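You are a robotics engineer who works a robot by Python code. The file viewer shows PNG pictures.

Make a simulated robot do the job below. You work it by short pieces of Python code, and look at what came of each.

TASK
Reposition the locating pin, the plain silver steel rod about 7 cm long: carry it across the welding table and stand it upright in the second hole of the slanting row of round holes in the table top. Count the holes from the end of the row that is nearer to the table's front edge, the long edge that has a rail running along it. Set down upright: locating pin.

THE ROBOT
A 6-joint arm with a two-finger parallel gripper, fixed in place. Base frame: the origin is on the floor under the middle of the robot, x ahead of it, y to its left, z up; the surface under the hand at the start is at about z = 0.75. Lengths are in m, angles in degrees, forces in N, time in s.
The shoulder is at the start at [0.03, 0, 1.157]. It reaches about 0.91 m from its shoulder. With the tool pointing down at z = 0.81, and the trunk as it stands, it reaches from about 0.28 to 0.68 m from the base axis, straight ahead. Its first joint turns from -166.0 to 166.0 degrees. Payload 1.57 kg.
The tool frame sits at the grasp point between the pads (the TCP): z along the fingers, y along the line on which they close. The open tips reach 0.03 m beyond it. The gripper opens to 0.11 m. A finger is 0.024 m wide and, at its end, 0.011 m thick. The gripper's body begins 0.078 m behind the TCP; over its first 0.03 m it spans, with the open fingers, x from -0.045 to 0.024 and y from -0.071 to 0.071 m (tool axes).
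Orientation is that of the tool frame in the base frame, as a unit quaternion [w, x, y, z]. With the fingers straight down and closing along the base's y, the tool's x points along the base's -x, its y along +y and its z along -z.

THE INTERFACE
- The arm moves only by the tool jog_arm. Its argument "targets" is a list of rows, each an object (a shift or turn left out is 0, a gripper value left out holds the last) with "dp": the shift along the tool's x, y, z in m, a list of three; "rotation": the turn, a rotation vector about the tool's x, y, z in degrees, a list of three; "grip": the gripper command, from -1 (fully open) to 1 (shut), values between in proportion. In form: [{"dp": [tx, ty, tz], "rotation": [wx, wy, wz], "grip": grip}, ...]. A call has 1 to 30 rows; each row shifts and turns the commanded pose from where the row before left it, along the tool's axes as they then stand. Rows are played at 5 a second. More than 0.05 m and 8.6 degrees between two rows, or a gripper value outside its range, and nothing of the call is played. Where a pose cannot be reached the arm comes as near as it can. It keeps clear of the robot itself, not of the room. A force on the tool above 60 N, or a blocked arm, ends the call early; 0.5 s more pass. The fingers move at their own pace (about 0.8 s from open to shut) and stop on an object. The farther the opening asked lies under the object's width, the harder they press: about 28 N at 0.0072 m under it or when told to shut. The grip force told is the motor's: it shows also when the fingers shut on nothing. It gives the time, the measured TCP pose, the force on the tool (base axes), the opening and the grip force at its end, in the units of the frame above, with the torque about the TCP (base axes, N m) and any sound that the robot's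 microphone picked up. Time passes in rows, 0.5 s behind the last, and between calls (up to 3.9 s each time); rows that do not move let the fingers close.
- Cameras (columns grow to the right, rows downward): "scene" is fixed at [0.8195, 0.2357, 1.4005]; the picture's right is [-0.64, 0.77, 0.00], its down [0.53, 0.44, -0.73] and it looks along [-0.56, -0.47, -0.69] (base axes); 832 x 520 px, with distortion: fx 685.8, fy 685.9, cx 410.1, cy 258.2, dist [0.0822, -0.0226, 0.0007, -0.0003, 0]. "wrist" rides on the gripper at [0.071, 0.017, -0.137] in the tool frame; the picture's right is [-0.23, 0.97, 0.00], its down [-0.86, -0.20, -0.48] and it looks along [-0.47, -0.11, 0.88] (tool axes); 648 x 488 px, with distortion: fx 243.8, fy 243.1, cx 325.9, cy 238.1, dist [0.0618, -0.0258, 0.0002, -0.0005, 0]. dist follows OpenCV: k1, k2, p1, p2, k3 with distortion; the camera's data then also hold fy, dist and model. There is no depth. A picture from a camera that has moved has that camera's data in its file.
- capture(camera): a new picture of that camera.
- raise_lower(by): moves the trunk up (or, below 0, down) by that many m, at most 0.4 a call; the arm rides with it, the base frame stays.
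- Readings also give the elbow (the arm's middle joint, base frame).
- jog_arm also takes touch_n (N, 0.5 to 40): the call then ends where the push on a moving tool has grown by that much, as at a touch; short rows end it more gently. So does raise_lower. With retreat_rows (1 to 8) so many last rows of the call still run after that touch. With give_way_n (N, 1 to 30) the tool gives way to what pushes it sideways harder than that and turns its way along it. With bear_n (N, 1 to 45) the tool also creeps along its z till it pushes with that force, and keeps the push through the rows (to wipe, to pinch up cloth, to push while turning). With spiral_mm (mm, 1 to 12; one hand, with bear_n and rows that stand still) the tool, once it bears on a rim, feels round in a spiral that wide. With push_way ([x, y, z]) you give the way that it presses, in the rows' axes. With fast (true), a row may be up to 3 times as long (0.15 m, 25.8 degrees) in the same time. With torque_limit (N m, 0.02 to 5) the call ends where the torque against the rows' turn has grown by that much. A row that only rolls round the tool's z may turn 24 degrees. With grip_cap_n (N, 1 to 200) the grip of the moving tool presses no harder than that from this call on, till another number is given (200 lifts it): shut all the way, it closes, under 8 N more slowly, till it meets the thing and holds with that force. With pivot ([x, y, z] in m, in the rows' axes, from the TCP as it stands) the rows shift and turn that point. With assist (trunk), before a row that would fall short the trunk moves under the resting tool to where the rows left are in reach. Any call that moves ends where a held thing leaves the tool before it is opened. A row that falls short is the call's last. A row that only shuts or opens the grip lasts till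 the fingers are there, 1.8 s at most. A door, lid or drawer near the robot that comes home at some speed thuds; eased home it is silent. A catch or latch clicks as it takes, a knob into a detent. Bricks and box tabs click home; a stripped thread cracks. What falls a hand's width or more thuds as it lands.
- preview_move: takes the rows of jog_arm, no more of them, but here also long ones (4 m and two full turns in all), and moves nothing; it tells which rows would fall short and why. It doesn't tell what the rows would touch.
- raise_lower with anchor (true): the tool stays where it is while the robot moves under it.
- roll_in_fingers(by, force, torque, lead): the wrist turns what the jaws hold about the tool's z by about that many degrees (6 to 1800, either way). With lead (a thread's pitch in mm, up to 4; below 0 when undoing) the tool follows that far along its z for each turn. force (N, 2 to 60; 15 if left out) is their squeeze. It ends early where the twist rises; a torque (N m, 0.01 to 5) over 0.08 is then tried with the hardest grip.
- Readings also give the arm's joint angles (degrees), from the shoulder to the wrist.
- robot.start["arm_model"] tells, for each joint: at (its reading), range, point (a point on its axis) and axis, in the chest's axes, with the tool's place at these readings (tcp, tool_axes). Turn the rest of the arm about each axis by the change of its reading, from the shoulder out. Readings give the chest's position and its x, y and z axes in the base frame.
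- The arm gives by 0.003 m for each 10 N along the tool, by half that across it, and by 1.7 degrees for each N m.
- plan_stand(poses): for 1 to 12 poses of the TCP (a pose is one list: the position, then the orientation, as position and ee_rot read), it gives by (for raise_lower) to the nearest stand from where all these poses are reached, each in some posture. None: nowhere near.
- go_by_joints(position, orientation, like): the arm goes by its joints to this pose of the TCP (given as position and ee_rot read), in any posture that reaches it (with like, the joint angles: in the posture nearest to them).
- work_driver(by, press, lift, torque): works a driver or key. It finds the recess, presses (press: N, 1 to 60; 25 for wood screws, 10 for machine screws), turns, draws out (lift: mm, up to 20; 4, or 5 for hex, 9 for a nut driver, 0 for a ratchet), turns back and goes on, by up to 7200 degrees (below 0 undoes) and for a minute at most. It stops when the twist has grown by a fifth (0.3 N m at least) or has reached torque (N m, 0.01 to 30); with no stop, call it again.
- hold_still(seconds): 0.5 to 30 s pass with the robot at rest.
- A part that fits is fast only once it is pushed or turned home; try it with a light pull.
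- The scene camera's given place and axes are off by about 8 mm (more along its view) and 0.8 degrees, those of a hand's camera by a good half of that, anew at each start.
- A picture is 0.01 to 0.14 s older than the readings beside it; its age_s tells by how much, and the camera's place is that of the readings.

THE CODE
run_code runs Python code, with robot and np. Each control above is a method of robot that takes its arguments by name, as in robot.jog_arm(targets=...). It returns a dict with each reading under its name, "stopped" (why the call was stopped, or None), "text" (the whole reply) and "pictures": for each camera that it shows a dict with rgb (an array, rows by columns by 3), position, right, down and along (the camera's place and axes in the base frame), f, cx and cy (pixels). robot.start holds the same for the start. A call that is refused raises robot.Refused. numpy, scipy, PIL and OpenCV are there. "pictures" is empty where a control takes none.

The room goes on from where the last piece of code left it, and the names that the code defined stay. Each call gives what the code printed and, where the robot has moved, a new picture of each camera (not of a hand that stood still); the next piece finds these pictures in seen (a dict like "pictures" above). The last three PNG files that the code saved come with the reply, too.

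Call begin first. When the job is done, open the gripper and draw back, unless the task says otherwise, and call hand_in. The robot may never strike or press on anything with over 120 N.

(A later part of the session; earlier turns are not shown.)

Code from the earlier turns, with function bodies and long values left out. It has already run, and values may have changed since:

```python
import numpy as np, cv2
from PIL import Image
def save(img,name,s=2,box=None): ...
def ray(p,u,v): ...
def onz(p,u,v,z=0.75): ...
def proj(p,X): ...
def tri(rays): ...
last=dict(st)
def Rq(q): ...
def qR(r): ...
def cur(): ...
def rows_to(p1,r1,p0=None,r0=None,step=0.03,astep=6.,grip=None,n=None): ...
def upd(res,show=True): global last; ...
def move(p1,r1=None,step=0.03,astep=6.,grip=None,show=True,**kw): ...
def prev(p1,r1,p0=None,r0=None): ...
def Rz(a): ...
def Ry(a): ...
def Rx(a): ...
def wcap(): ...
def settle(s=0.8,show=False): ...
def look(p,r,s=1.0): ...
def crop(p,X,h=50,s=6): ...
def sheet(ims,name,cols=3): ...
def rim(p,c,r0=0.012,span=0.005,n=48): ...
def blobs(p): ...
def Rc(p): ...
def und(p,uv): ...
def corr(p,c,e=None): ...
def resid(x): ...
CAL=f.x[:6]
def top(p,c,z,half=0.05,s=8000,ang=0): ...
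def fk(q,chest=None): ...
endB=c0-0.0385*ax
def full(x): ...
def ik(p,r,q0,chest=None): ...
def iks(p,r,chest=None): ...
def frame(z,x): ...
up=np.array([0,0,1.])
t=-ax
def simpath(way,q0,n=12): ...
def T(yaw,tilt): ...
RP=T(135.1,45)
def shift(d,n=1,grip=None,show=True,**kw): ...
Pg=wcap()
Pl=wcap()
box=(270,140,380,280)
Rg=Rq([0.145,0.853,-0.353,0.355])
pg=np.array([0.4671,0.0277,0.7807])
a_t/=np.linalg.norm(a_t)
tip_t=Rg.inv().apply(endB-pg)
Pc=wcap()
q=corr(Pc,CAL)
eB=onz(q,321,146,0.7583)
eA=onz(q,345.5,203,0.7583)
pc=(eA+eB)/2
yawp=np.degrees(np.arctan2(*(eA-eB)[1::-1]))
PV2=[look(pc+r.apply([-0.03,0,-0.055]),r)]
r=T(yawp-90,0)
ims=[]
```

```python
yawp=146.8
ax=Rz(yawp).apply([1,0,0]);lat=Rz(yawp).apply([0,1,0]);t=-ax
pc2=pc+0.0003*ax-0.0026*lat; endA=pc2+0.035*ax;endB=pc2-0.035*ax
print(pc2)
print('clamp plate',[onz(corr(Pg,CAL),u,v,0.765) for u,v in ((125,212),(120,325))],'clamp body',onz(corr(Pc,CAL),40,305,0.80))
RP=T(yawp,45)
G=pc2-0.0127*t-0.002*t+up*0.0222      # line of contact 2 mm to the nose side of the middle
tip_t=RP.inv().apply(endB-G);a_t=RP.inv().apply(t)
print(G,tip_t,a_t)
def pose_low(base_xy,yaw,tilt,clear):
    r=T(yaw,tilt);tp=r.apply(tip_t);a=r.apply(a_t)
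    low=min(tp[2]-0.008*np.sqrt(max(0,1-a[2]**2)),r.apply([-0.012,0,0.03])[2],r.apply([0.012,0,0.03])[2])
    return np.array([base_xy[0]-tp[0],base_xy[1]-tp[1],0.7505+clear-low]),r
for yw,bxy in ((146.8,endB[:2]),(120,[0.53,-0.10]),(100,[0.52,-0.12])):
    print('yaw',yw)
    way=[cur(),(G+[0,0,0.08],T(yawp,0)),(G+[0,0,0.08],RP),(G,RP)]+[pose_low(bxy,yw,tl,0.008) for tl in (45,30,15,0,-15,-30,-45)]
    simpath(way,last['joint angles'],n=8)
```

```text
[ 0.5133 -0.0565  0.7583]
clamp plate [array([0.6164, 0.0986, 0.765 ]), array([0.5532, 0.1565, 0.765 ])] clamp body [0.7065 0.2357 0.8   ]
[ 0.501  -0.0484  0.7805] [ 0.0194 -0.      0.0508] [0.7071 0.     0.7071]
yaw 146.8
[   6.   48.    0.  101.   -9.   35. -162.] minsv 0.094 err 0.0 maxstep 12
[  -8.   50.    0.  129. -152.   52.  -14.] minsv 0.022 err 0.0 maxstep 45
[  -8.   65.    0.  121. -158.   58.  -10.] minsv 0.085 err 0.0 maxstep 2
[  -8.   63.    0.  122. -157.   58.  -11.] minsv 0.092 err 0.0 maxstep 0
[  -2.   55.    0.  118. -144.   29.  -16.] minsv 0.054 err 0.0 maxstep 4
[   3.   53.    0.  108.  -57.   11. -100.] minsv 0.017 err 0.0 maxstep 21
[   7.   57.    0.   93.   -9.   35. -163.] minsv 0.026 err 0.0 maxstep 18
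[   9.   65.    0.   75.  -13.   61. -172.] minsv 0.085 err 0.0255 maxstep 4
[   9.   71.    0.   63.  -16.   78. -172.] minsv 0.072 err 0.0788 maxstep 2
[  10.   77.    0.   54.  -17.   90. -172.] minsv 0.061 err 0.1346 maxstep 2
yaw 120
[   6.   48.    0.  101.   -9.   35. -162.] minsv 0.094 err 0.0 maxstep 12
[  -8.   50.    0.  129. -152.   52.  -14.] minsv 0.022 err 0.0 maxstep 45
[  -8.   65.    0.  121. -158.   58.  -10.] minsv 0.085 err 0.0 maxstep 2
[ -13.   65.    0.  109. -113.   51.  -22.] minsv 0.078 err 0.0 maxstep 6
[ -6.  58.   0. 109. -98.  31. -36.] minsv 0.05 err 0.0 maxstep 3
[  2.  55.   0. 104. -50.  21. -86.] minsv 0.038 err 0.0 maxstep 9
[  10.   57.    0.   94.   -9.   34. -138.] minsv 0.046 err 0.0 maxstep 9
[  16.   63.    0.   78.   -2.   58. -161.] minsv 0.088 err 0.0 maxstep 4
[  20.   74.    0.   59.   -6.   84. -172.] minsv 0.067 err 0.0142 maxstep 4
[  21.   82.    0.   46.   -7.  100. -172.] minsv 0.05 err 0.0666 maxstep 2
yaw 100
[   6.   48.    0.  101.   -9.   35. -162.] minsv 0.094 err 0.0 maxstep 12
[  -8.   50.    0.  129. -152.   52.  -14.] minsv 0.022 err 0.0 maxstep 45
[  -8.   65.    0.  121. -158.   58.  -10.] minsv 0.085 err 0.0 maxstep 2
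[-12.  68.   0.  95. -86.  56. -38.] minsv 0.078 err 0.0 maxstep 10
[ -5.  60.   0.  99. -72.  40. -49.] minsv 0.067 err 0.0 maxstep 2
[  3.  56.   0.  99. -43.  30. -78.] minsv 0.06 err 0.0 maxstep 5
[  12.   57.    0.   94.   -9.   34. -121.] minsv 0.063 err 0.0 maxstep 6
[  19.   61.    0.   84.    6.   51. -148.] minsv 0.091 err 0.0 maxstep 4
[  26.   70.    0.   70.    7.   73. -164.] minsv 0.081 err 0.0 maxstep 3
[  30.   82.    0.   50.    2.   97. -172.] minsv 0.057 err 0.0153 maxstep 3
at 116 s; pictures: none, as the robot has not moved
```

```python
bxy=[0.49,-0.13];yw=85
pre=[([0.50,-0.08,0.88],T(85,0)),([0.50,-0.08,0.88],T(100,45)),(G+[0,0,0.07],RP)]
way=[cur()]+pre+[(G,RP)]+[pose_low(bxy,yw,tl,0.008) for tl in (45,30,15,0,-15,-30,-45)]
simpath(way,last['joint angles'],n=8)
move(cur()[0]+[0,0,0.05],show=False)
for p_,r_ in pre:
    tx=prev(p_,r_)
    if 'every row is in reach' not in tx: print(tx);break
    res=move(p_,r_,step=0.02,astep=3,show=False)
settle(1,True)
move(G+[0,0,0.012],RP,step=0.008,show=False,touch_n=4);settle(1,True)
def overlay(p,pts,name,box=(500,300,1500,1000)):
    q=corr(p,CAL);im=cv2.resize(p['rgb'],None,fx=3,fy=3,interpolation=cv2.INTER_CUBIC)
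    for X in pts:
        u,v=proj(q,X)[0]*3+1; cv2.circle(im,(int(round(u)),int(round(v))),2,(255,0,0),-1)
    Image.fromarray(im).crop(box).save(name)
p=wcap()
overlay(p,(endA,endB,endA+0.0078*lat,endA-0.0078*lat,endB+0.0078*lat,endB-0.0078*lat),'w.png')
```

```text
[  10.   46.    0.  101.  -10.   38. -104.] minsv 0.097 err 0.0 maxstep 5
[-12.  53.   0. 105. -84.  58. -44.] minsv 0.076 err 0.0 maxstep 11
[  -8.   52.    0.  128. -153.   53.  -14.] minsv 0.076 err 0.0 maxstep 10
[  -8.   65.    0.  121. -158.   58.  -10.] minsv 0.086 err 0.0 maxstep 2
[-11.  70.   0.  88. -74.  63. -43.] minsv 0.079 err 0.0 maxstep 12
[ -4.  61.   0.  96. -63.  46. -48.] minsv 0.079 err 0.0 maxstep 2
[  4.  56.   0. 100. -41.  33. -68.] minsv 0.069 err 0.0 maxstep 4
[  13.   55.    0.   99.   -8.   30. -106.] minsv 0.069 err 0.0 maxstep 5
[  22.   57.    0.   95.   14.   41. -140.] minsv 0.085 err 0.0 maxstep 5
[  30.   63.    0.   86.   20.   59. -159.] minsv 0.088 err 0.0 maxstep 3
[  36.   73.    0.   73.   18.   80. -172.] minsv 0.086 err 0.0 maxstep 3
{'t': 127.4, 'stopped': None, 'position': [0.4999, -0.0495, 0.8488], 'ee_rot': [0.111, 0.884, -0.267, 0.368], 'force': [-0.4, -0.3, -0.1], 'torque': [0.03, -0.02, 0.0], 'gripper_width': 0.0493, 'grip_force': 0.1, 'joint angles': [-7.9, 52.3, 0.0, 127.8, -152.8, 52.8, -13.7]}
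{'t': 131.1, 'stopped': None, 'position': [0.5006, -0.0498, 0.7936], 'ee_rot': [0.108, 0.885, -0.262, 0.369], 'force': [0.0, -0.3, 0.4], 'torque': [0.02, -0.03, -0.01], 'gripper_width': 0.0493, 'grip_force': 0.0, 'joint angles': [-7.9, 62.4, 0.0, 122.7, -157.4, 57.4, -10.8]}
at 131 s; pictures: scene, wrist, w.png
```

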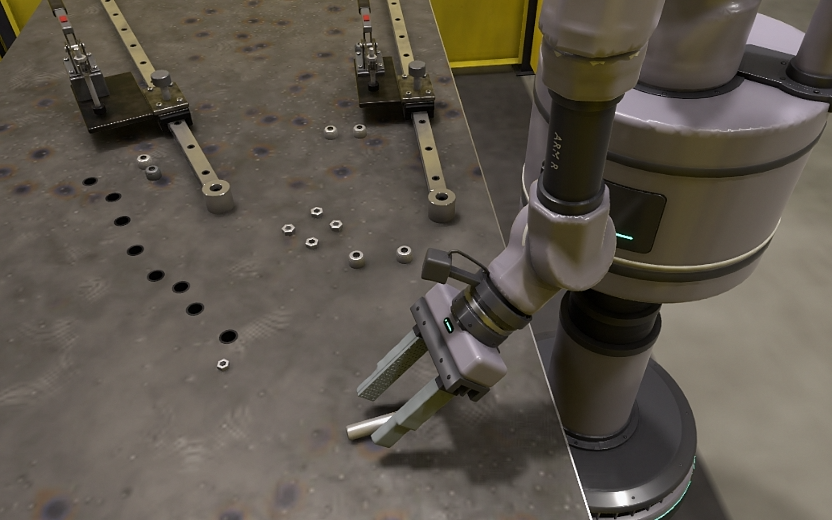

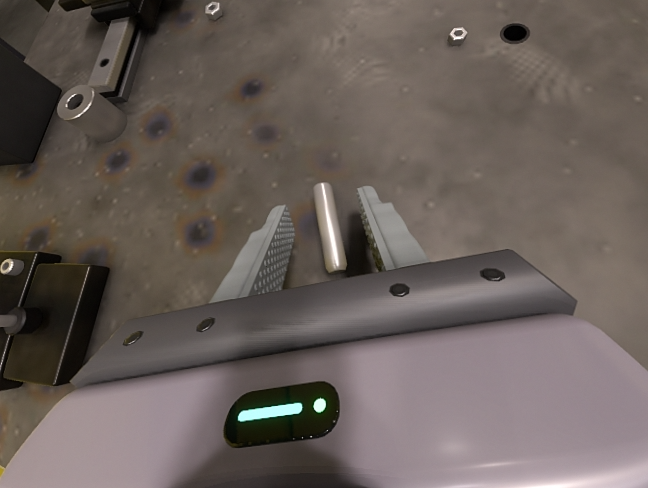

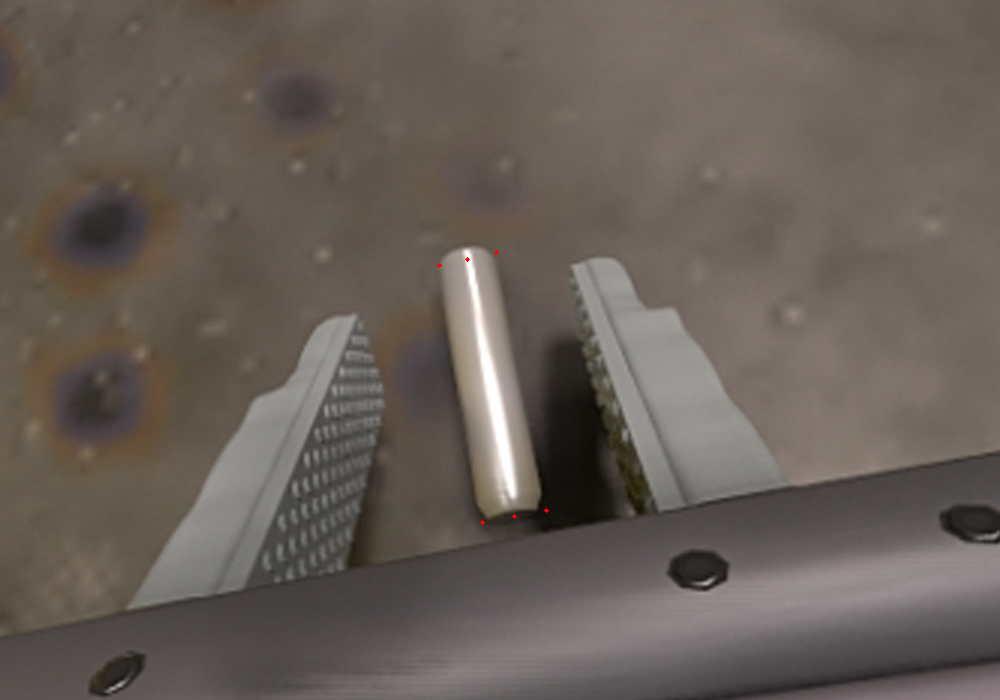

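```python
res=shift([0.0004,0.001,-0.008],4,touch_n=3)
res=shift([0,0,-0.009],15,touch_n=2.5)
settle(0.8,True)
shift([0,0,0.0003],1,show=False)
upd(robot.jog_arm(targets=[{'grip':g} for g in (0.4,0.55,0.65,0.72,0.8,1.0)]+[{},{}]))
def both():
    return wcap(),robot.capture(camera='scene')['pictures']['scene']
L=[both()]
shift([0,0,0.008],4,show=False);settle(1,True);L.append(both())
settle(8,True);L.append(both())
box=(275,155,385,285)
sb=(335,395,425,465)
sheet([Image.fromarray(w['rgb']).crop(box).resize((550,650),Image.BICUBIC) for w,s in L],'w.png')
sheet([Image.fromarray(s['rgb']).crop(sb).resize((630,490),Image.BICUBIC) for w,s in L],'s.png')
```

```text
{'t': 132.3, 'stopped': None, 'position': [0.5025, -0.0478, 0.7844], 'ee_rot': [0.108, 0.885, -0.262, 0.369], 'force': [-0.1, 0.2, -0.1], 'torque': [0.05, 0.0, -0.02], 'gripper_width': 0.0493, 'grip_force': 0.0, 'joint angles': [-8.1, 63.9, 0.0, 121.5, -157.5, 57.7, -10.6]}
{'t': 135.1, 'stopped': "stopped in row 11: the force on the tool changed by as much as was asked; the commanded pose now lies on the row's line, as far along as the tool got", 'position': [0.5006, -0.0467, 0.7797], 'ee_rot': [0.108, 0.885, -0.262, 0.369], 'force': [0.2, 0.0, 0.0], 'torque': [-0.01, 0.02, -0.01], 'gripper_width': 0.0493, 'grip_force': 0.0, 'joint angles': [-8.2, 64.8, 0.0, 121.1, -157.8, 58.2, -10.3]}
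{'t': 135.9, 'stopped': None, 'position': [0.5007, -0.0467, 0.7797], 'ee_rot': [0.108, 0.885, -0.262, 0.369], 'force': [0.6, -0.4, 1.5], 'torque': [0.04, 0.0, 0.0], 'gripper_width': 0.0493, 'grip_force': 0.0, 'joint angles': [-8.2, 64.8, 0.0, 121.1, -157.8, 58.2, -10.3]}
{'t': 138.9, 'stopped': None, 'position': [0.5008, -0.0468, 0.7798], 'ee_rot': [0.107, 0.887, -0.264, 0.365], 'force': [0.6, 0.0, -0.5], 'torque': [-0.01, 0.01, 0.02], 'gripper_width': 0.0152, 'grip_force': 28.0, 'joint angles': [-8.0, 64.6, 0.0, 121.1, -157.8, 57.4, -10.1]}
{'t': 141.2, 'stopped': None, 'position': [0.5005, -0.0457, 0.7879], 'ee_rot': [0.107, 0.887, -0.264, 0.365], 'force': [-0.1, -0.5, -2.9], 'torque': [0.02, 0.04, -0.05], 'gripper_width': 0.0152, 'grip_force': 27.4, 'joint angles': [-8.0, 63.1, 0.0, 122.0, -157.4, 56.8, -10.4]}
{'t': 149.2, 'stopped': None, 'position': [0.5005, -0.0457, 0.7879], 'ee_rot': [0.107, 0.887, -0.264, 0.365], 'force': [0.7, 0.5, -0.8], 'torque': [0.01, 0.05, 0.0], 'gripper_width': 0.0152, 'grip_force': 27.2, 'joint angles': [-8.0, 63.1, 0.0, 122.0, -157.4, 56.8, -10.4]}
at 149 s; pictures: scene, wrist, w.png, s.png
```

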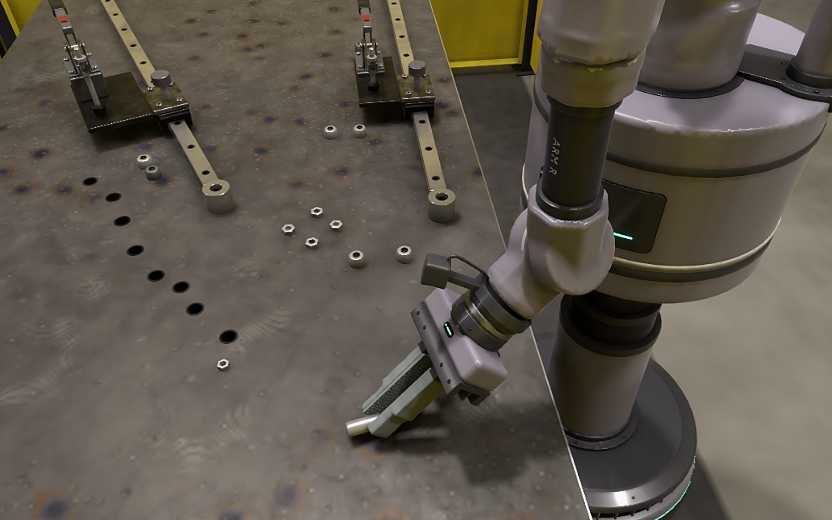

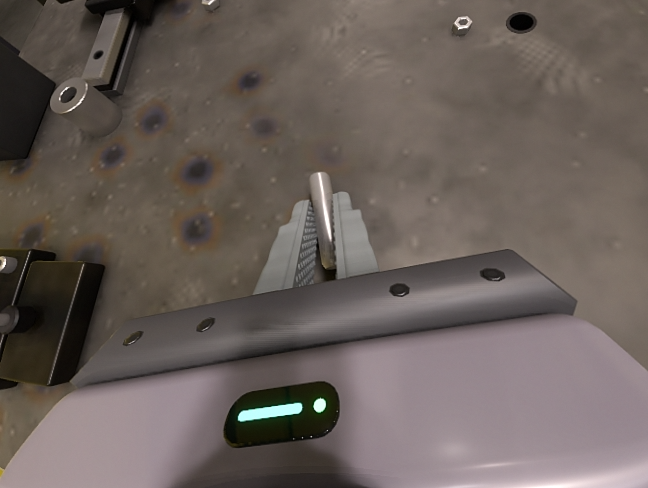

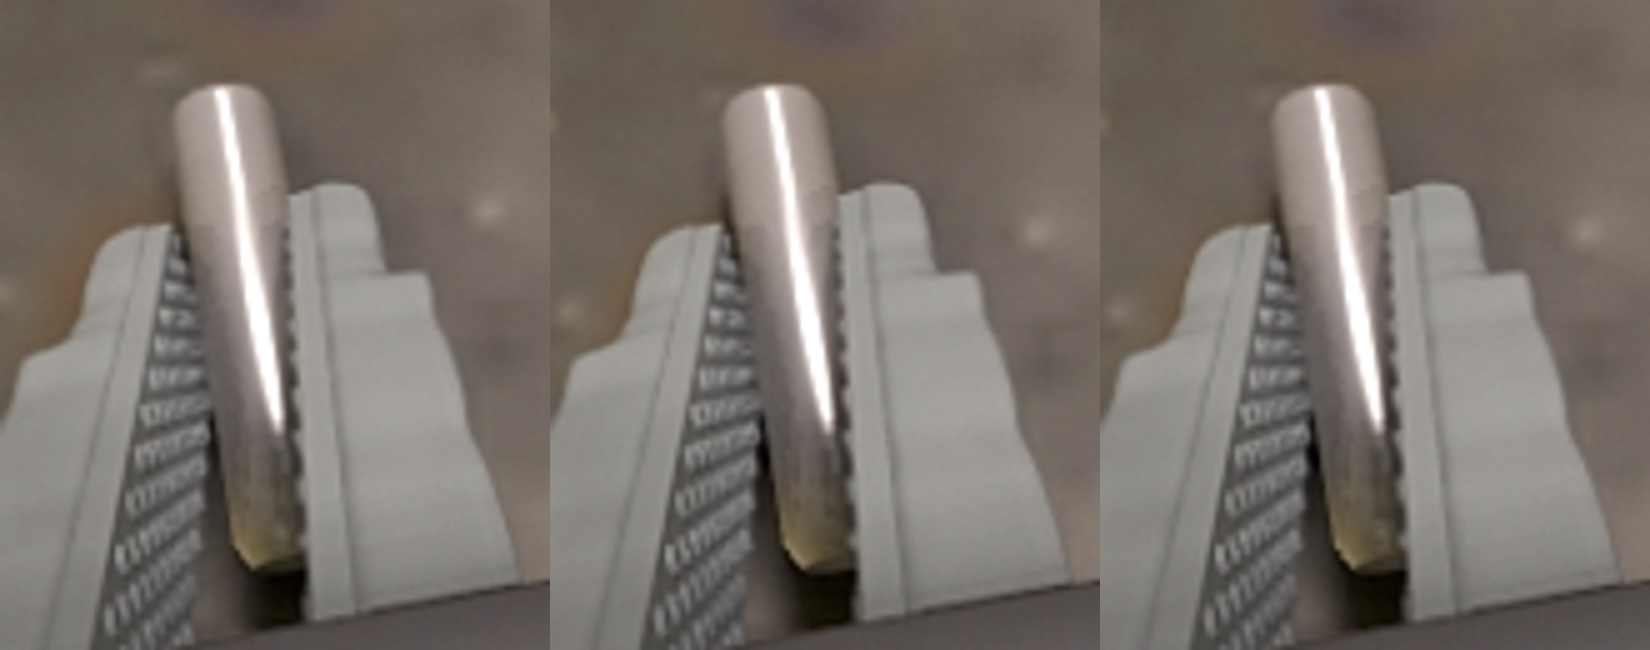

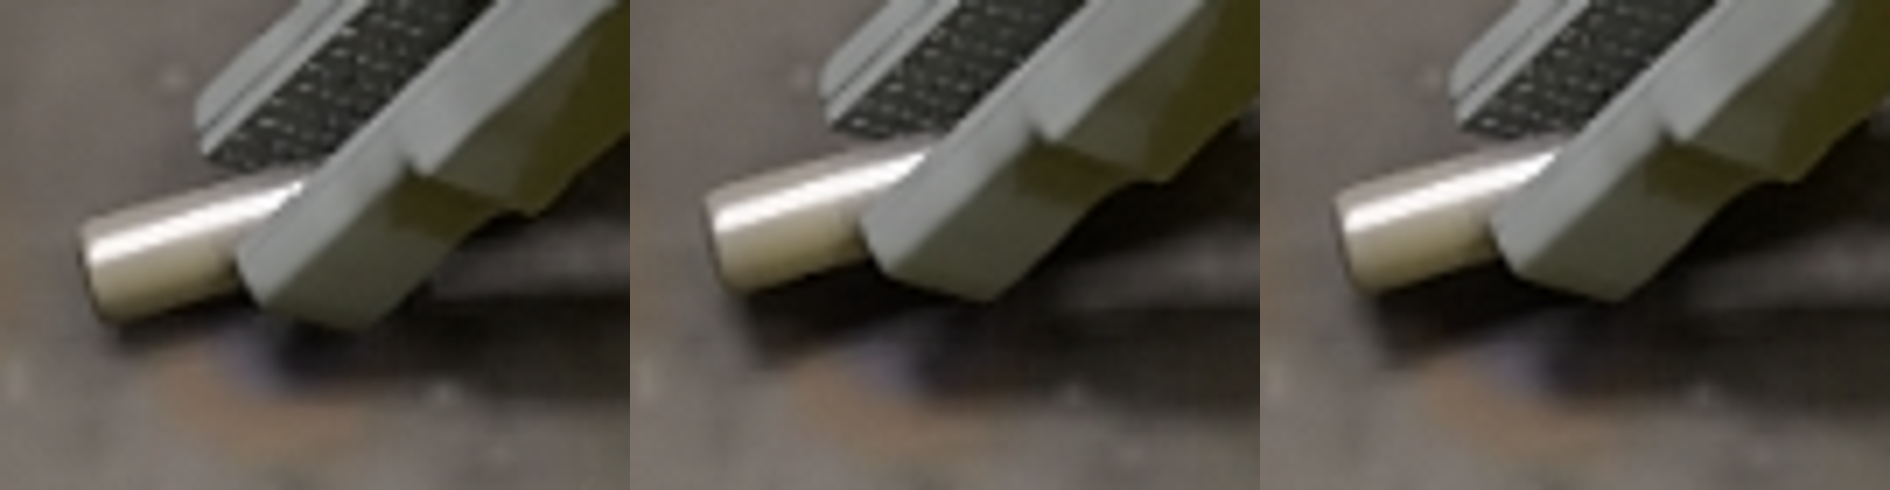

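```python
Rg=Rq([0.1075,0.886,-0.263,0.367]);pg=np.array([0.5008,-0.0468,0.780])
a_t=Rg.inv().apply(t);a_t[1]=0;a_t/=np.linalg.norm(a_t);tip_t=Rg.inv().apply(endB-pg);print(a_t,tip_t);tip_t[1]=0
L2=[L[-1]]
for xy,yw_,tl in (([0.52,-0.10],115,45),(bxy,85,45),(bxy,82,30),(bxy,78,15),(bxy,75,0)):
    p_,r_=pose_low(xy,yw_,tl,0.011)
    tx=prev(p_,r_)
    if 'every row is in reach' not in tx: print(tx);break
    res=move(p_,r_,step=0.006,astep=1.6)
    if res['stopped']: break
    L2.append(both())
sheet([Image.fromarray(w['rgb']).crop(box).resize((440,520),Image.BICUBIC) for w,s in L2],'w.png')
```

```text
[0.7076 0.     0.7066] [0.0206 0.0015 0.0512]
{'t': 153.6, 'stopped': None, 'position': [0.4983, -0.0557, 0.7912], 'ee_rot': [0.205, 0.779, -0.495, 0.325], 'force': [0.4, 0.1, -1.5], 'torque': [-0.01, 0.01, -0.03], 'gripper_width': 0.0152, 'grip_force': 27.7, 'joint angles': [-14.2, 64.7, 0.0, 107.0, -106.1, 51.5, -25.2]}
{'t': 157.8, 'stopped': None, 'position': [0.4956, -0.0804, 0.7914], 'ee_rot': [-0.285, -0.624, 0.68, -0.257], 'force': [0.4, 0.4, 0.2], 'torque': [0.02, -0.01, 0.01], 'gripper_width': 0.0152, 'grip_force': 28.4, 'joint angles': [-10.9, 69.8, 0.0, 87.5, -73.6, 64.4, -44.9]}
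{'t': 160.1, 'stopped': None, 'position': [0.4958, -0.0868, 0.8016], 'ee_rot': [-0.192, -0.634, 0.729, -0.171], 'force': [-0.2, -0.3, -1.3], 'torque': [0.02, -0.03, -0.02], 'gripper_width': 0.0152, 'grip_force': 28.3, 'joint angles': [-3.9, 61.7, 0.0, 94.1, -60.1, 48.1, -49.7]}
{'t': 162.5, 'stopped': None, 'position': [0.4975, -0.0985, 0.8151], 'ee_rot': [-0.101, -0.623, 0.771, -0.082], 'force': [0.4, 0.1, -0.9], 'torque': [0.01, -0.01, 0.01], 'gripper_width': 0.0152, 'grip_force': 28.4, 'joint angles': [4.3, 56.5, 0.0, 96.8, -38.3, 37.1, -66.5]}
{'t': 164.8, 'stopped': None, 'position': [0.4939, -0.1093, 0.8181], 'ee_rot': [-0.002, -0.61, 0.793, 0.0], 'force': [0.3, -0.1, -1.0], 'torque': [0.01, 0.01, 0.0], 'gripper_width': 0.0152, 'grip_force': 28.1, 'joint angles': [13.0, 54.6, 0.0, 98.1, -8.5, 31.9, -95.7]}
at 165 s; pictures: scene, wrist, w.png
```

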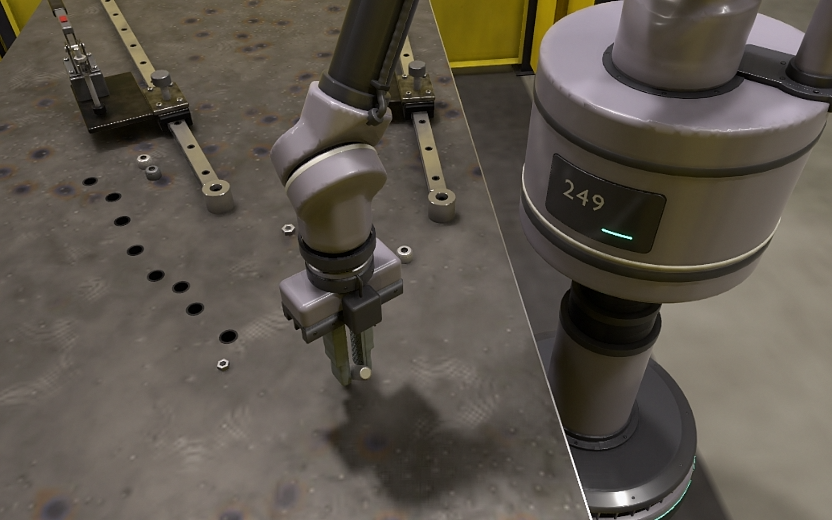

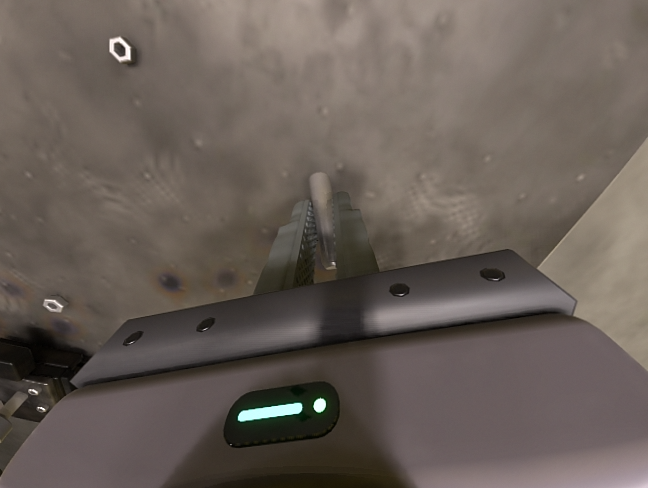

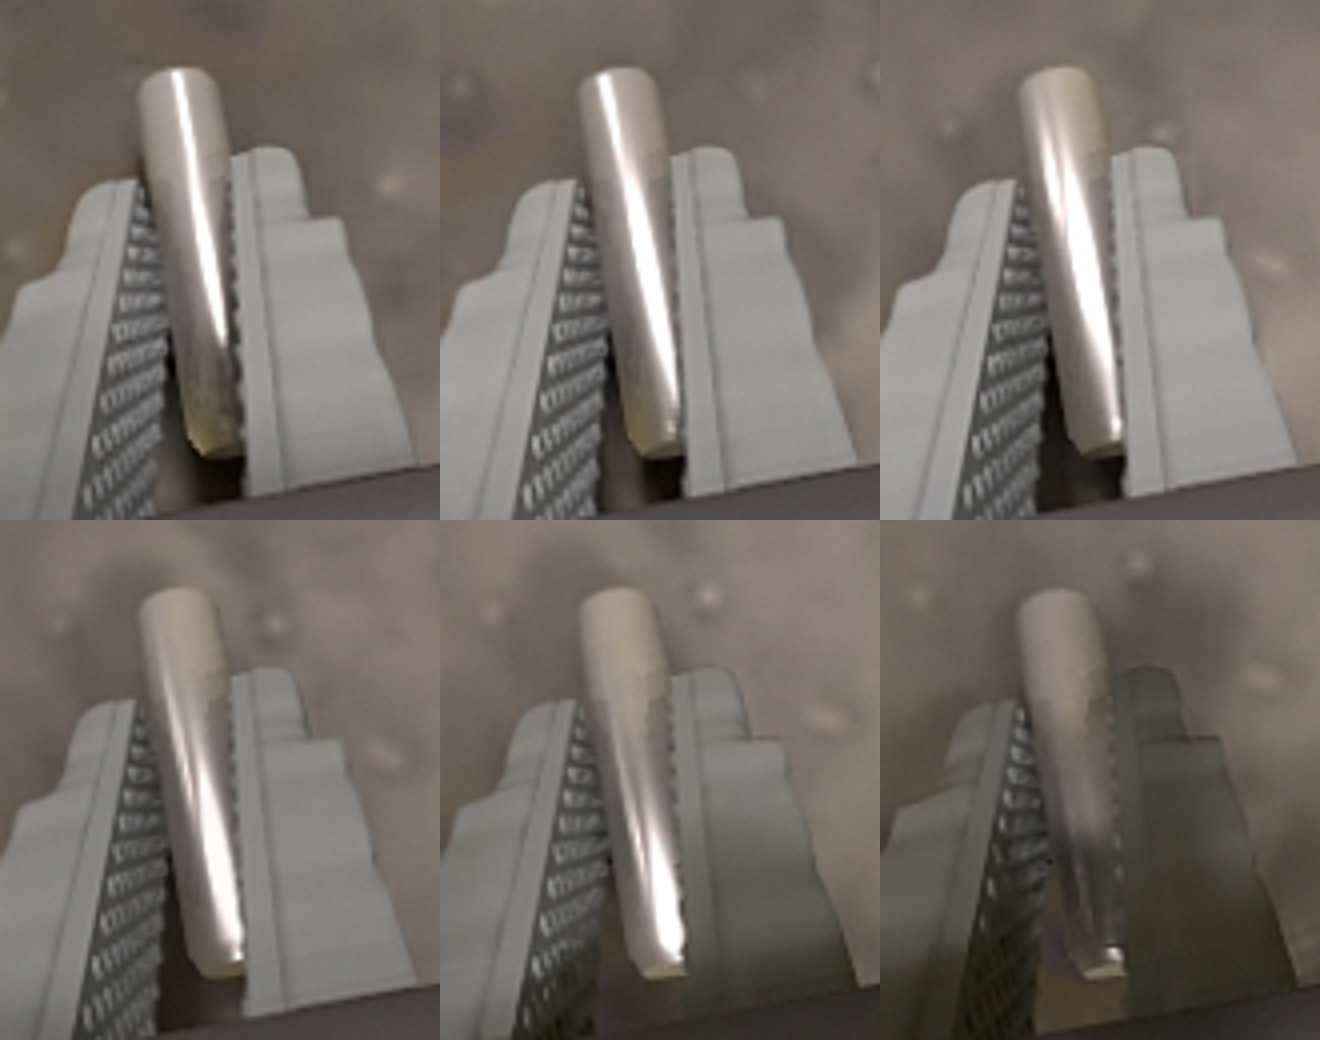

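```python
for xy,yw_,tl in ((bxy,72,-15),(bxy,68,-30),(bxy,65,-45)):
    p_,r_=pose_low(xy,yw_,tl,0.011)
    tx=prev(p_,r_)
    if 'every row is in reach' not in tx: print(tx);break
    res=move(p_,r_,step=0.006,astep=1.6)
    if res['stopped']: break
settle(1,True)
L2.append(both())
p0,r0=cur();print('axis',r0.apply(a_t),'base',p0+r0.apply(tip_t))
sheet([Image.fromarray(w['rgb']).crop(box).resize((550,650),Image.BICUBIC) for w,s in (L2[0],L2[-1])],'w.png')
crop(L2[-1][1],p0+r0.apply(tip_t)+[0,0,0.035],60,7)[0].save('s.png')
```

```text
{'t': 167.3, 'stopped': None, 'position': [0.4925, -0.1227, 0.8196], 'ee_rot': [0.107, -0.581, 0.803, 0.078], 'force': [-0.2, -0.2, -1.5], 'torque': [-0.01, 0.0, 0.02], 'gripper_width': 0.0152, 'grip_force': 27.8, 'joint angles': [22.4, 55.6, 0.0, 97.6, 20.7, 36.5, -130.0]}
{'t': 169.7, 'stopped': None, 'position': [0.4871, -0.1356, 0.8169], 'ee_rot': [0.215, -0.539, 0.801, 0.145], 'force': [-0.1, -0.6, -1.2], 'torque': [-0.03, 0.02, -0.03], 'gripper_width': 0.0152, 'grip_force': 27.9, 'joint angles': [31.2, 59.5, 0.0, 95.4, 35.8, 48.1, -153.2]}
{'t': 172.0, 'stopped': None, 'position': [0.4808, -0.1515, 0.8132], 'ee_rot': [0.324, -0.497, 0.779, 0.204], 'force': [-0.9, -0.3, -1.8], 'torque': [-0.04, -0.01, -0.01], 'gripper_width': 0.0152, 'grip_force': 27.5, 'joint angles': [39.0, 66.2, 0.0, 90.7, 40.5, 63.6, -169.6]}
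{'t': 173.0, 'stopped': None, 'position': [0.4807, -0.1514, 0.8133], 'ee_rot': [0.323, -0.497, 0.779, 0.202], 'force': [-0.6, 0.1, -0.8], 'torque': [-0.02, 0.02, 0.0], 'gripper_width': 0.0152, 'grip_force': 27.9, 'joint angles': [39.0, 66.1, 0.0, 90.8, 40.5, 63.5, -169.5]}
axis [ 0.004  -0.0064 -1.    ] base [ 0.4901 -0.1321  0.7624]
at 173 s; pictures: scene, wrist, w.png, s.png
```

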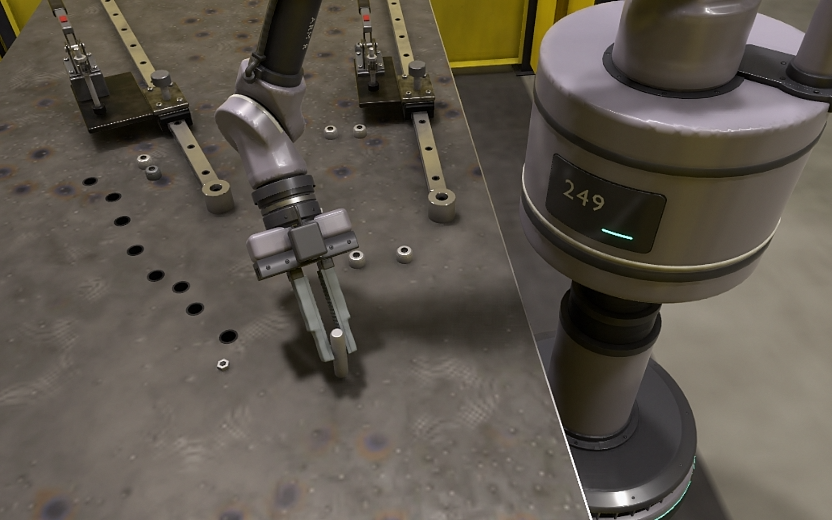

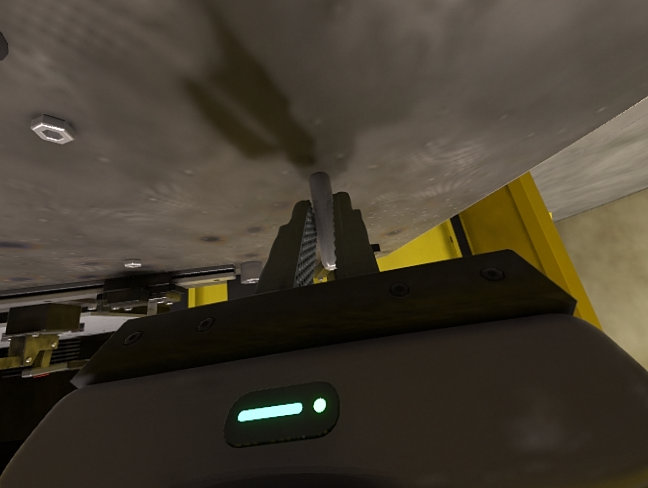

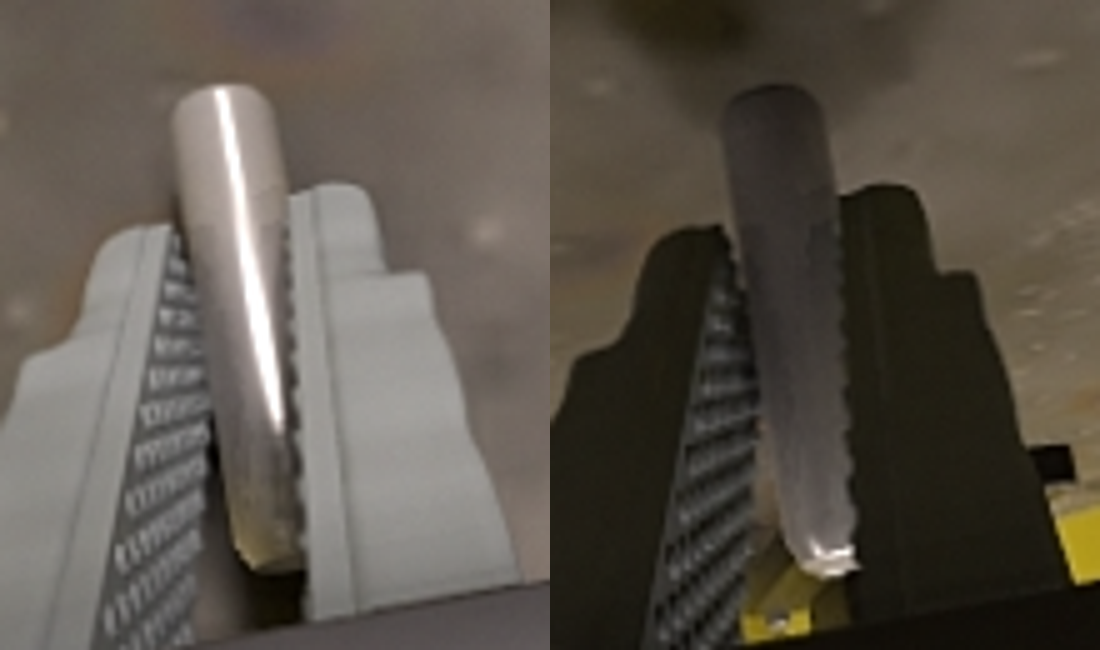

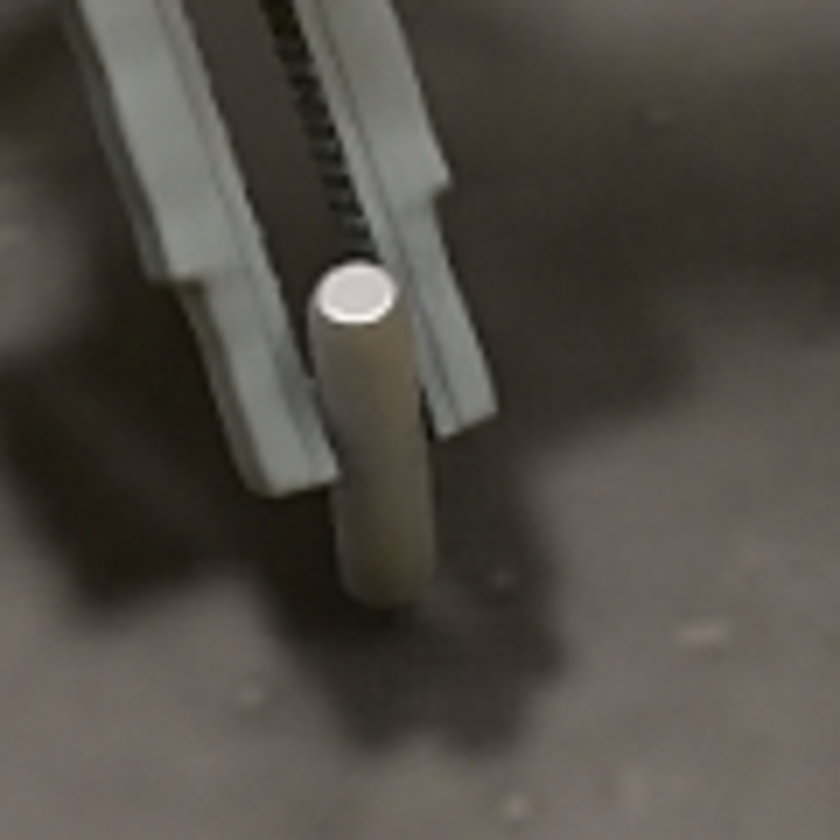

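```python
res=shift([0,0,-0.006],4,touch_n=3)
if not res['stopped']: res=shift([0,0,-0.010],20,touch_n=2.5)
settle(1.5,True)
p0,r0=cur();print('axis',r0.apply(a_t),'base',p0+r0.apply(tip_t))
L2.append(both())
sheet([Image.fromarray(w['rgb']).crop(box).resize((550,650),Image.BICUBIC) for w,s in (L2[-2],L2[-1])],'w.png')
```

```text
{'t': 174.1, 'stopped': None, 'position': [0.4814, -0.1511, 0.8068], 'ee_rot': [0.323, -0.497, 0.779, 0.202], 'force': [-0.4, 0.5, -1.4], 'torque': [0.02, 0.0, 0.0], 'gripper_width': 0.0152, 'grip_force': 28.1, 'joint angles': [39.0, 67.0, 0.0, 90.2, 40.8, 63.3, -169.7]}
{'t': 177.8, 'stopped': "stopped in row 16: the force on the tool changed by as much as was asked; the commanded pose now lies on the row's line, as far along as the tool got", 'position': [0.4815, -0.1514, 0.8004], 'ee_rot': [0.324, -0.497, 0.779, 0.203], 'force': [0.6, -0.8, 1.2], 'torque': [0.04, -0.01, 0.0], 'gripper_width': 0.0152, 'grip_force': 28.4, 'joint angles': [39.0, 68.1, 0.0, 89.5, 41.1, 63.1, -170.1]}
{'t': 179.2, 'stopped': None, 'position': [0.4815, -0.1514, 0.8004], 'ee_rot': [0.324, -0.497, 0.779, 0.203], 'force': [0.3, -0.2, 0.3], 'torque': [-0.01, 0.05, 0.02], 'gripper_width': 0.0152, 'grip_force': 27.6, 'joint angles': [39.0, 68.1, 0.0, 89.5, 41.1, 63.1, -170.1]}
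axis [ 0.0046 -0.0038 -1.    ] base [ 0.4909 -0.1319  0.7496]
at 179 s; pictures: scene, wrist, w.png
```

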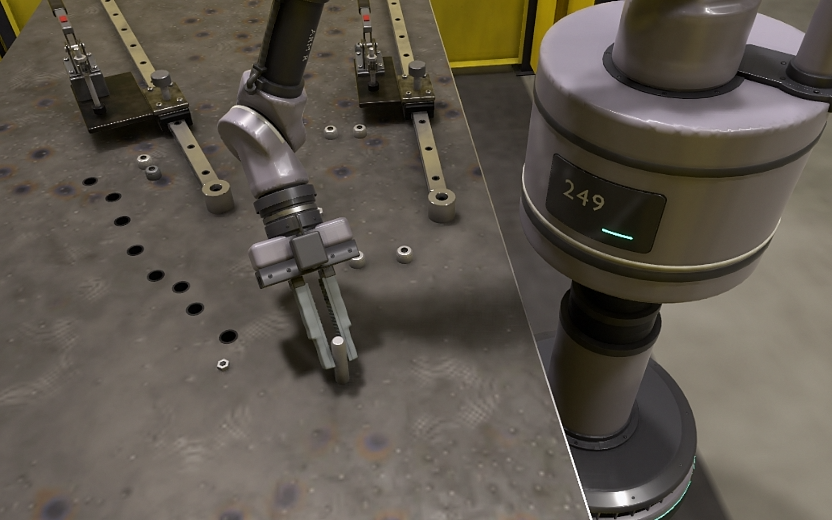

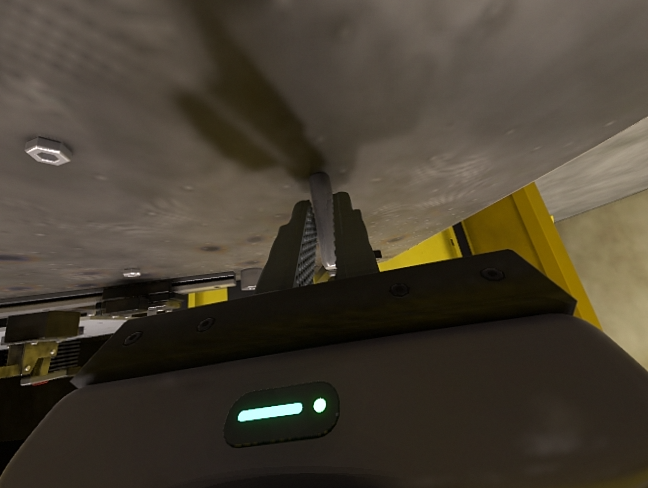

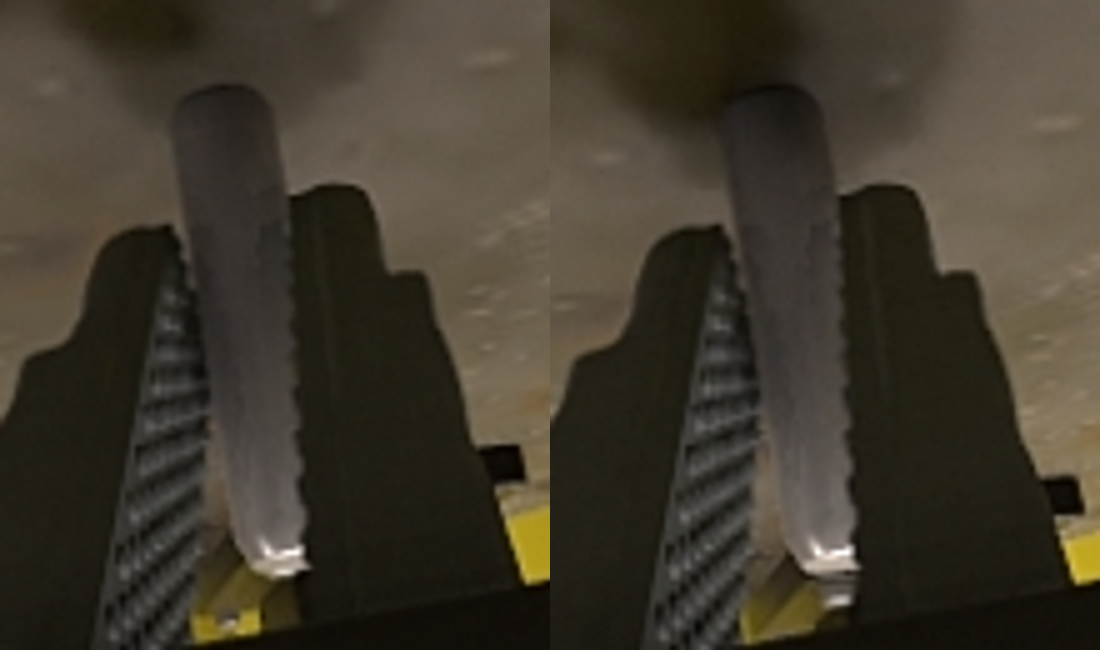

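```python
stand=np.array([0.4905,-0.132,0.7505])
upd(robot.jog_arm(targets=[{'grip':g} for g in (0.82,0.74,0.66,0.55,0.3,0.0)]+[{},{}]))
w,s=both()
upd(robot.jog_arm(targets=[{'dp':[0,0,-0.008]} for _ in range(6)]))
shift([0,0,0.04],4,show=False);settle(1,True)
w2,s2=both()
sheet([crop(x,stand+[0,0,0.035],60,6)[0] for x in (s,s2)],'s.png')
```

```text
{'t': 182.1, 'stopped': None, 'position': [0.4815, -0.1514, 0.8004], 'ee_rot': [0.323, -0.498, 0.778, 0.204], 'force': [0.1, -1.0, 1.0], 'torque': [-0.01, -0.01, 0.02], 'gripper_width': 0.0545, 'grip_force': 0.1, 'joint angles': [39.0, 68.1, 0.0, 89.5, 41.1, 63.1, -170.1]}
{'t': 183.6, 'stopped': None, 'position': [0.4658, -0.1817, 0.8339], 'ee_rot': [0.324, -0.497, 0.779, 0.203], 'force': [0.9, 0.5, -0.8], 'torque': [-0.04, -0.02, 0.02], 'gripper_width': 0.0545, 'grip_force': 0.2, 'joint angles': [42.9, 63.9, 0.0, 90.2, 35.1, 67.0, -169.0]}
{'t': 185.8, 'stopped': None, 'position': [0.4673, -0.1809, 0.8738], 'ee_rot': [0.323, -0.498, 0.778, 0.204], 'force': [0.0, 0.4, 0.5], 'torque': [-0.01, 0.04, 0.05], 'gripper_width': 0.0545, 'grip_force': 0.0, 'joint angles': [42.8, 58.4, 0.0, 92.9, 32.9, 69.1, -167.0]}
at 186 s; pictures: scene, wrist, s.png
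```

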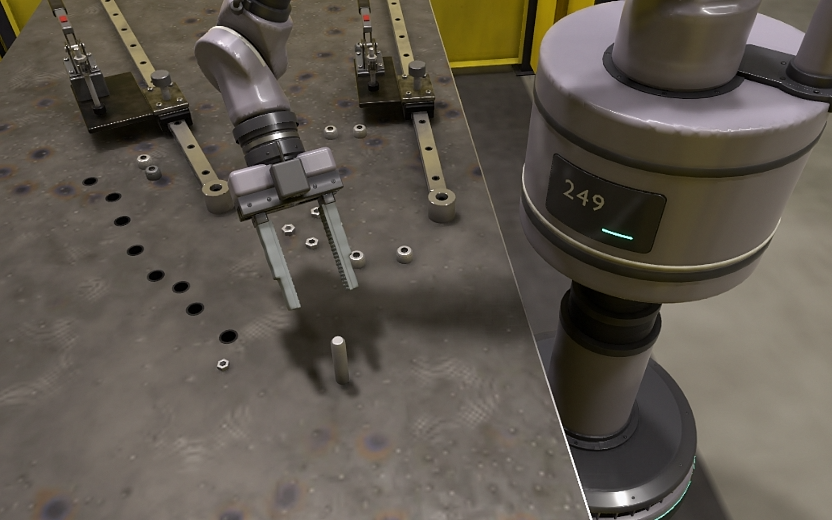

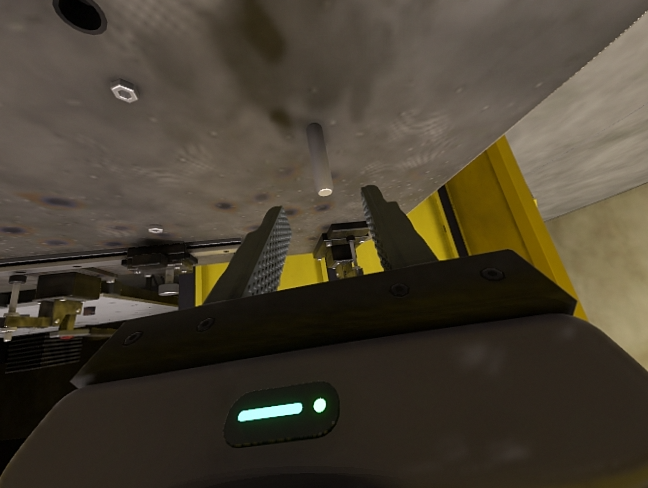

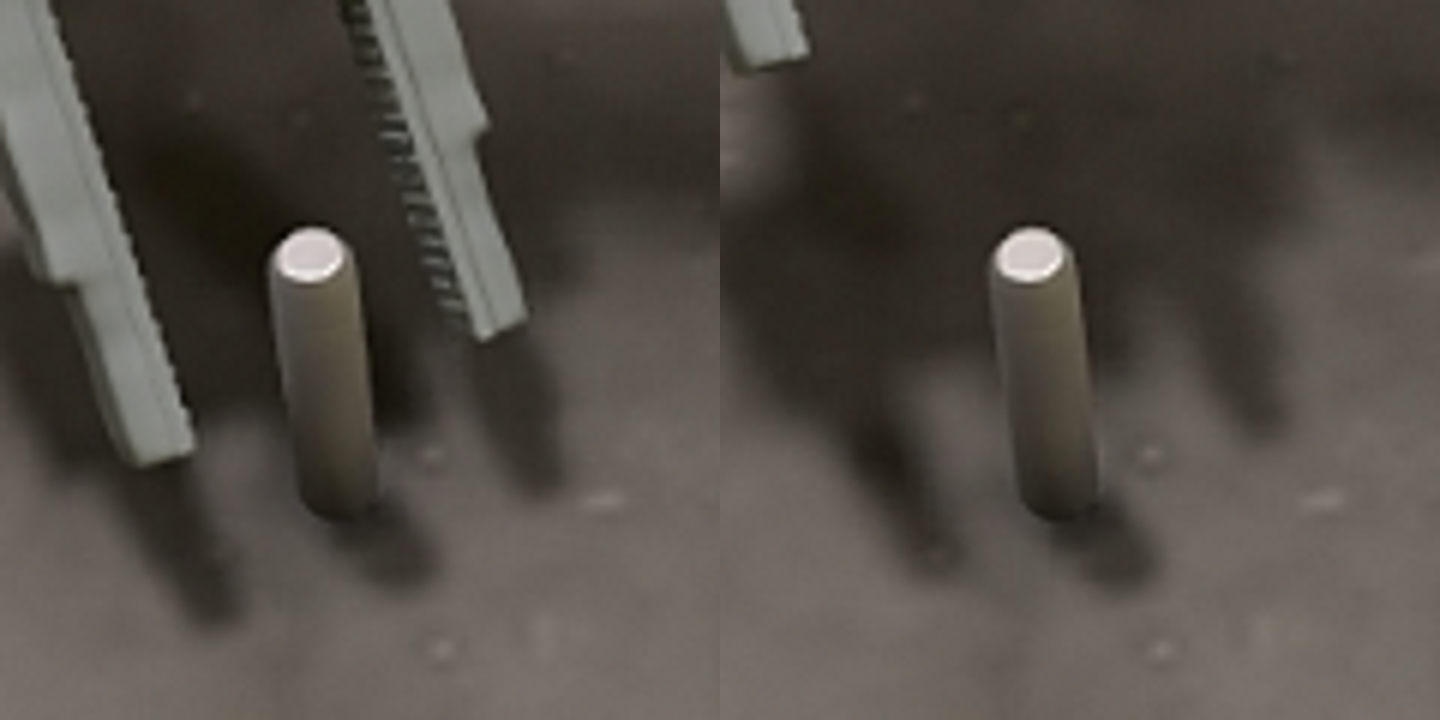

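```python
shift([0,0,0.03],2,show=False)
move([0.48,-0.16,0.905],T(40,0),astep=4,show=False)
RV=T(-20,0)
move(stand+[0,0,0.15],RV,astep=6,show=False)
Q1=look(stand+[0,0,0.115],RV)
def topview(p,c,z,half=0.02,s=15000):
    im=top(corr(p,CAL),c,z,half,s,0).copy();n=im.shape[0];m=n//2
    cv2.line(im,(m,0),(m,n),(255,0,0),1);cv2.line(im,(0,m),(n,m),(255,0,0),1)
    return im
im=topview(Q1,stand,0.8205);cv2.circle(im,(300,300),int(0.006*15000),(0,255,0),1)
im2=topview(Q1,stand,0.7505);cv2.circle(im2,(300,300),int(0.0078*15000),(0,255,0),1)
sheet([Image.fromarray(im),Image.fromarray(im2)],'w.png')
```

```text
{'t': 194.1, 'stopped': None, 'position': [0.4919, -0.1328, 0.8668], 'ee_rot': [0.003, 0.171, 0.985, -0.002], 'force': [0.2, -1.7, 0.3], 'torque': [-0.03, -0.02, -0.02], 'gripper_width': 0.0545, 'grip_force': 0.1, 'joint angles': [16.0, 48.2, 0.0, 99.8, -9.8, 36.8, -5.5]}
at 194 s; pictures: scene, wrist, w.png
```

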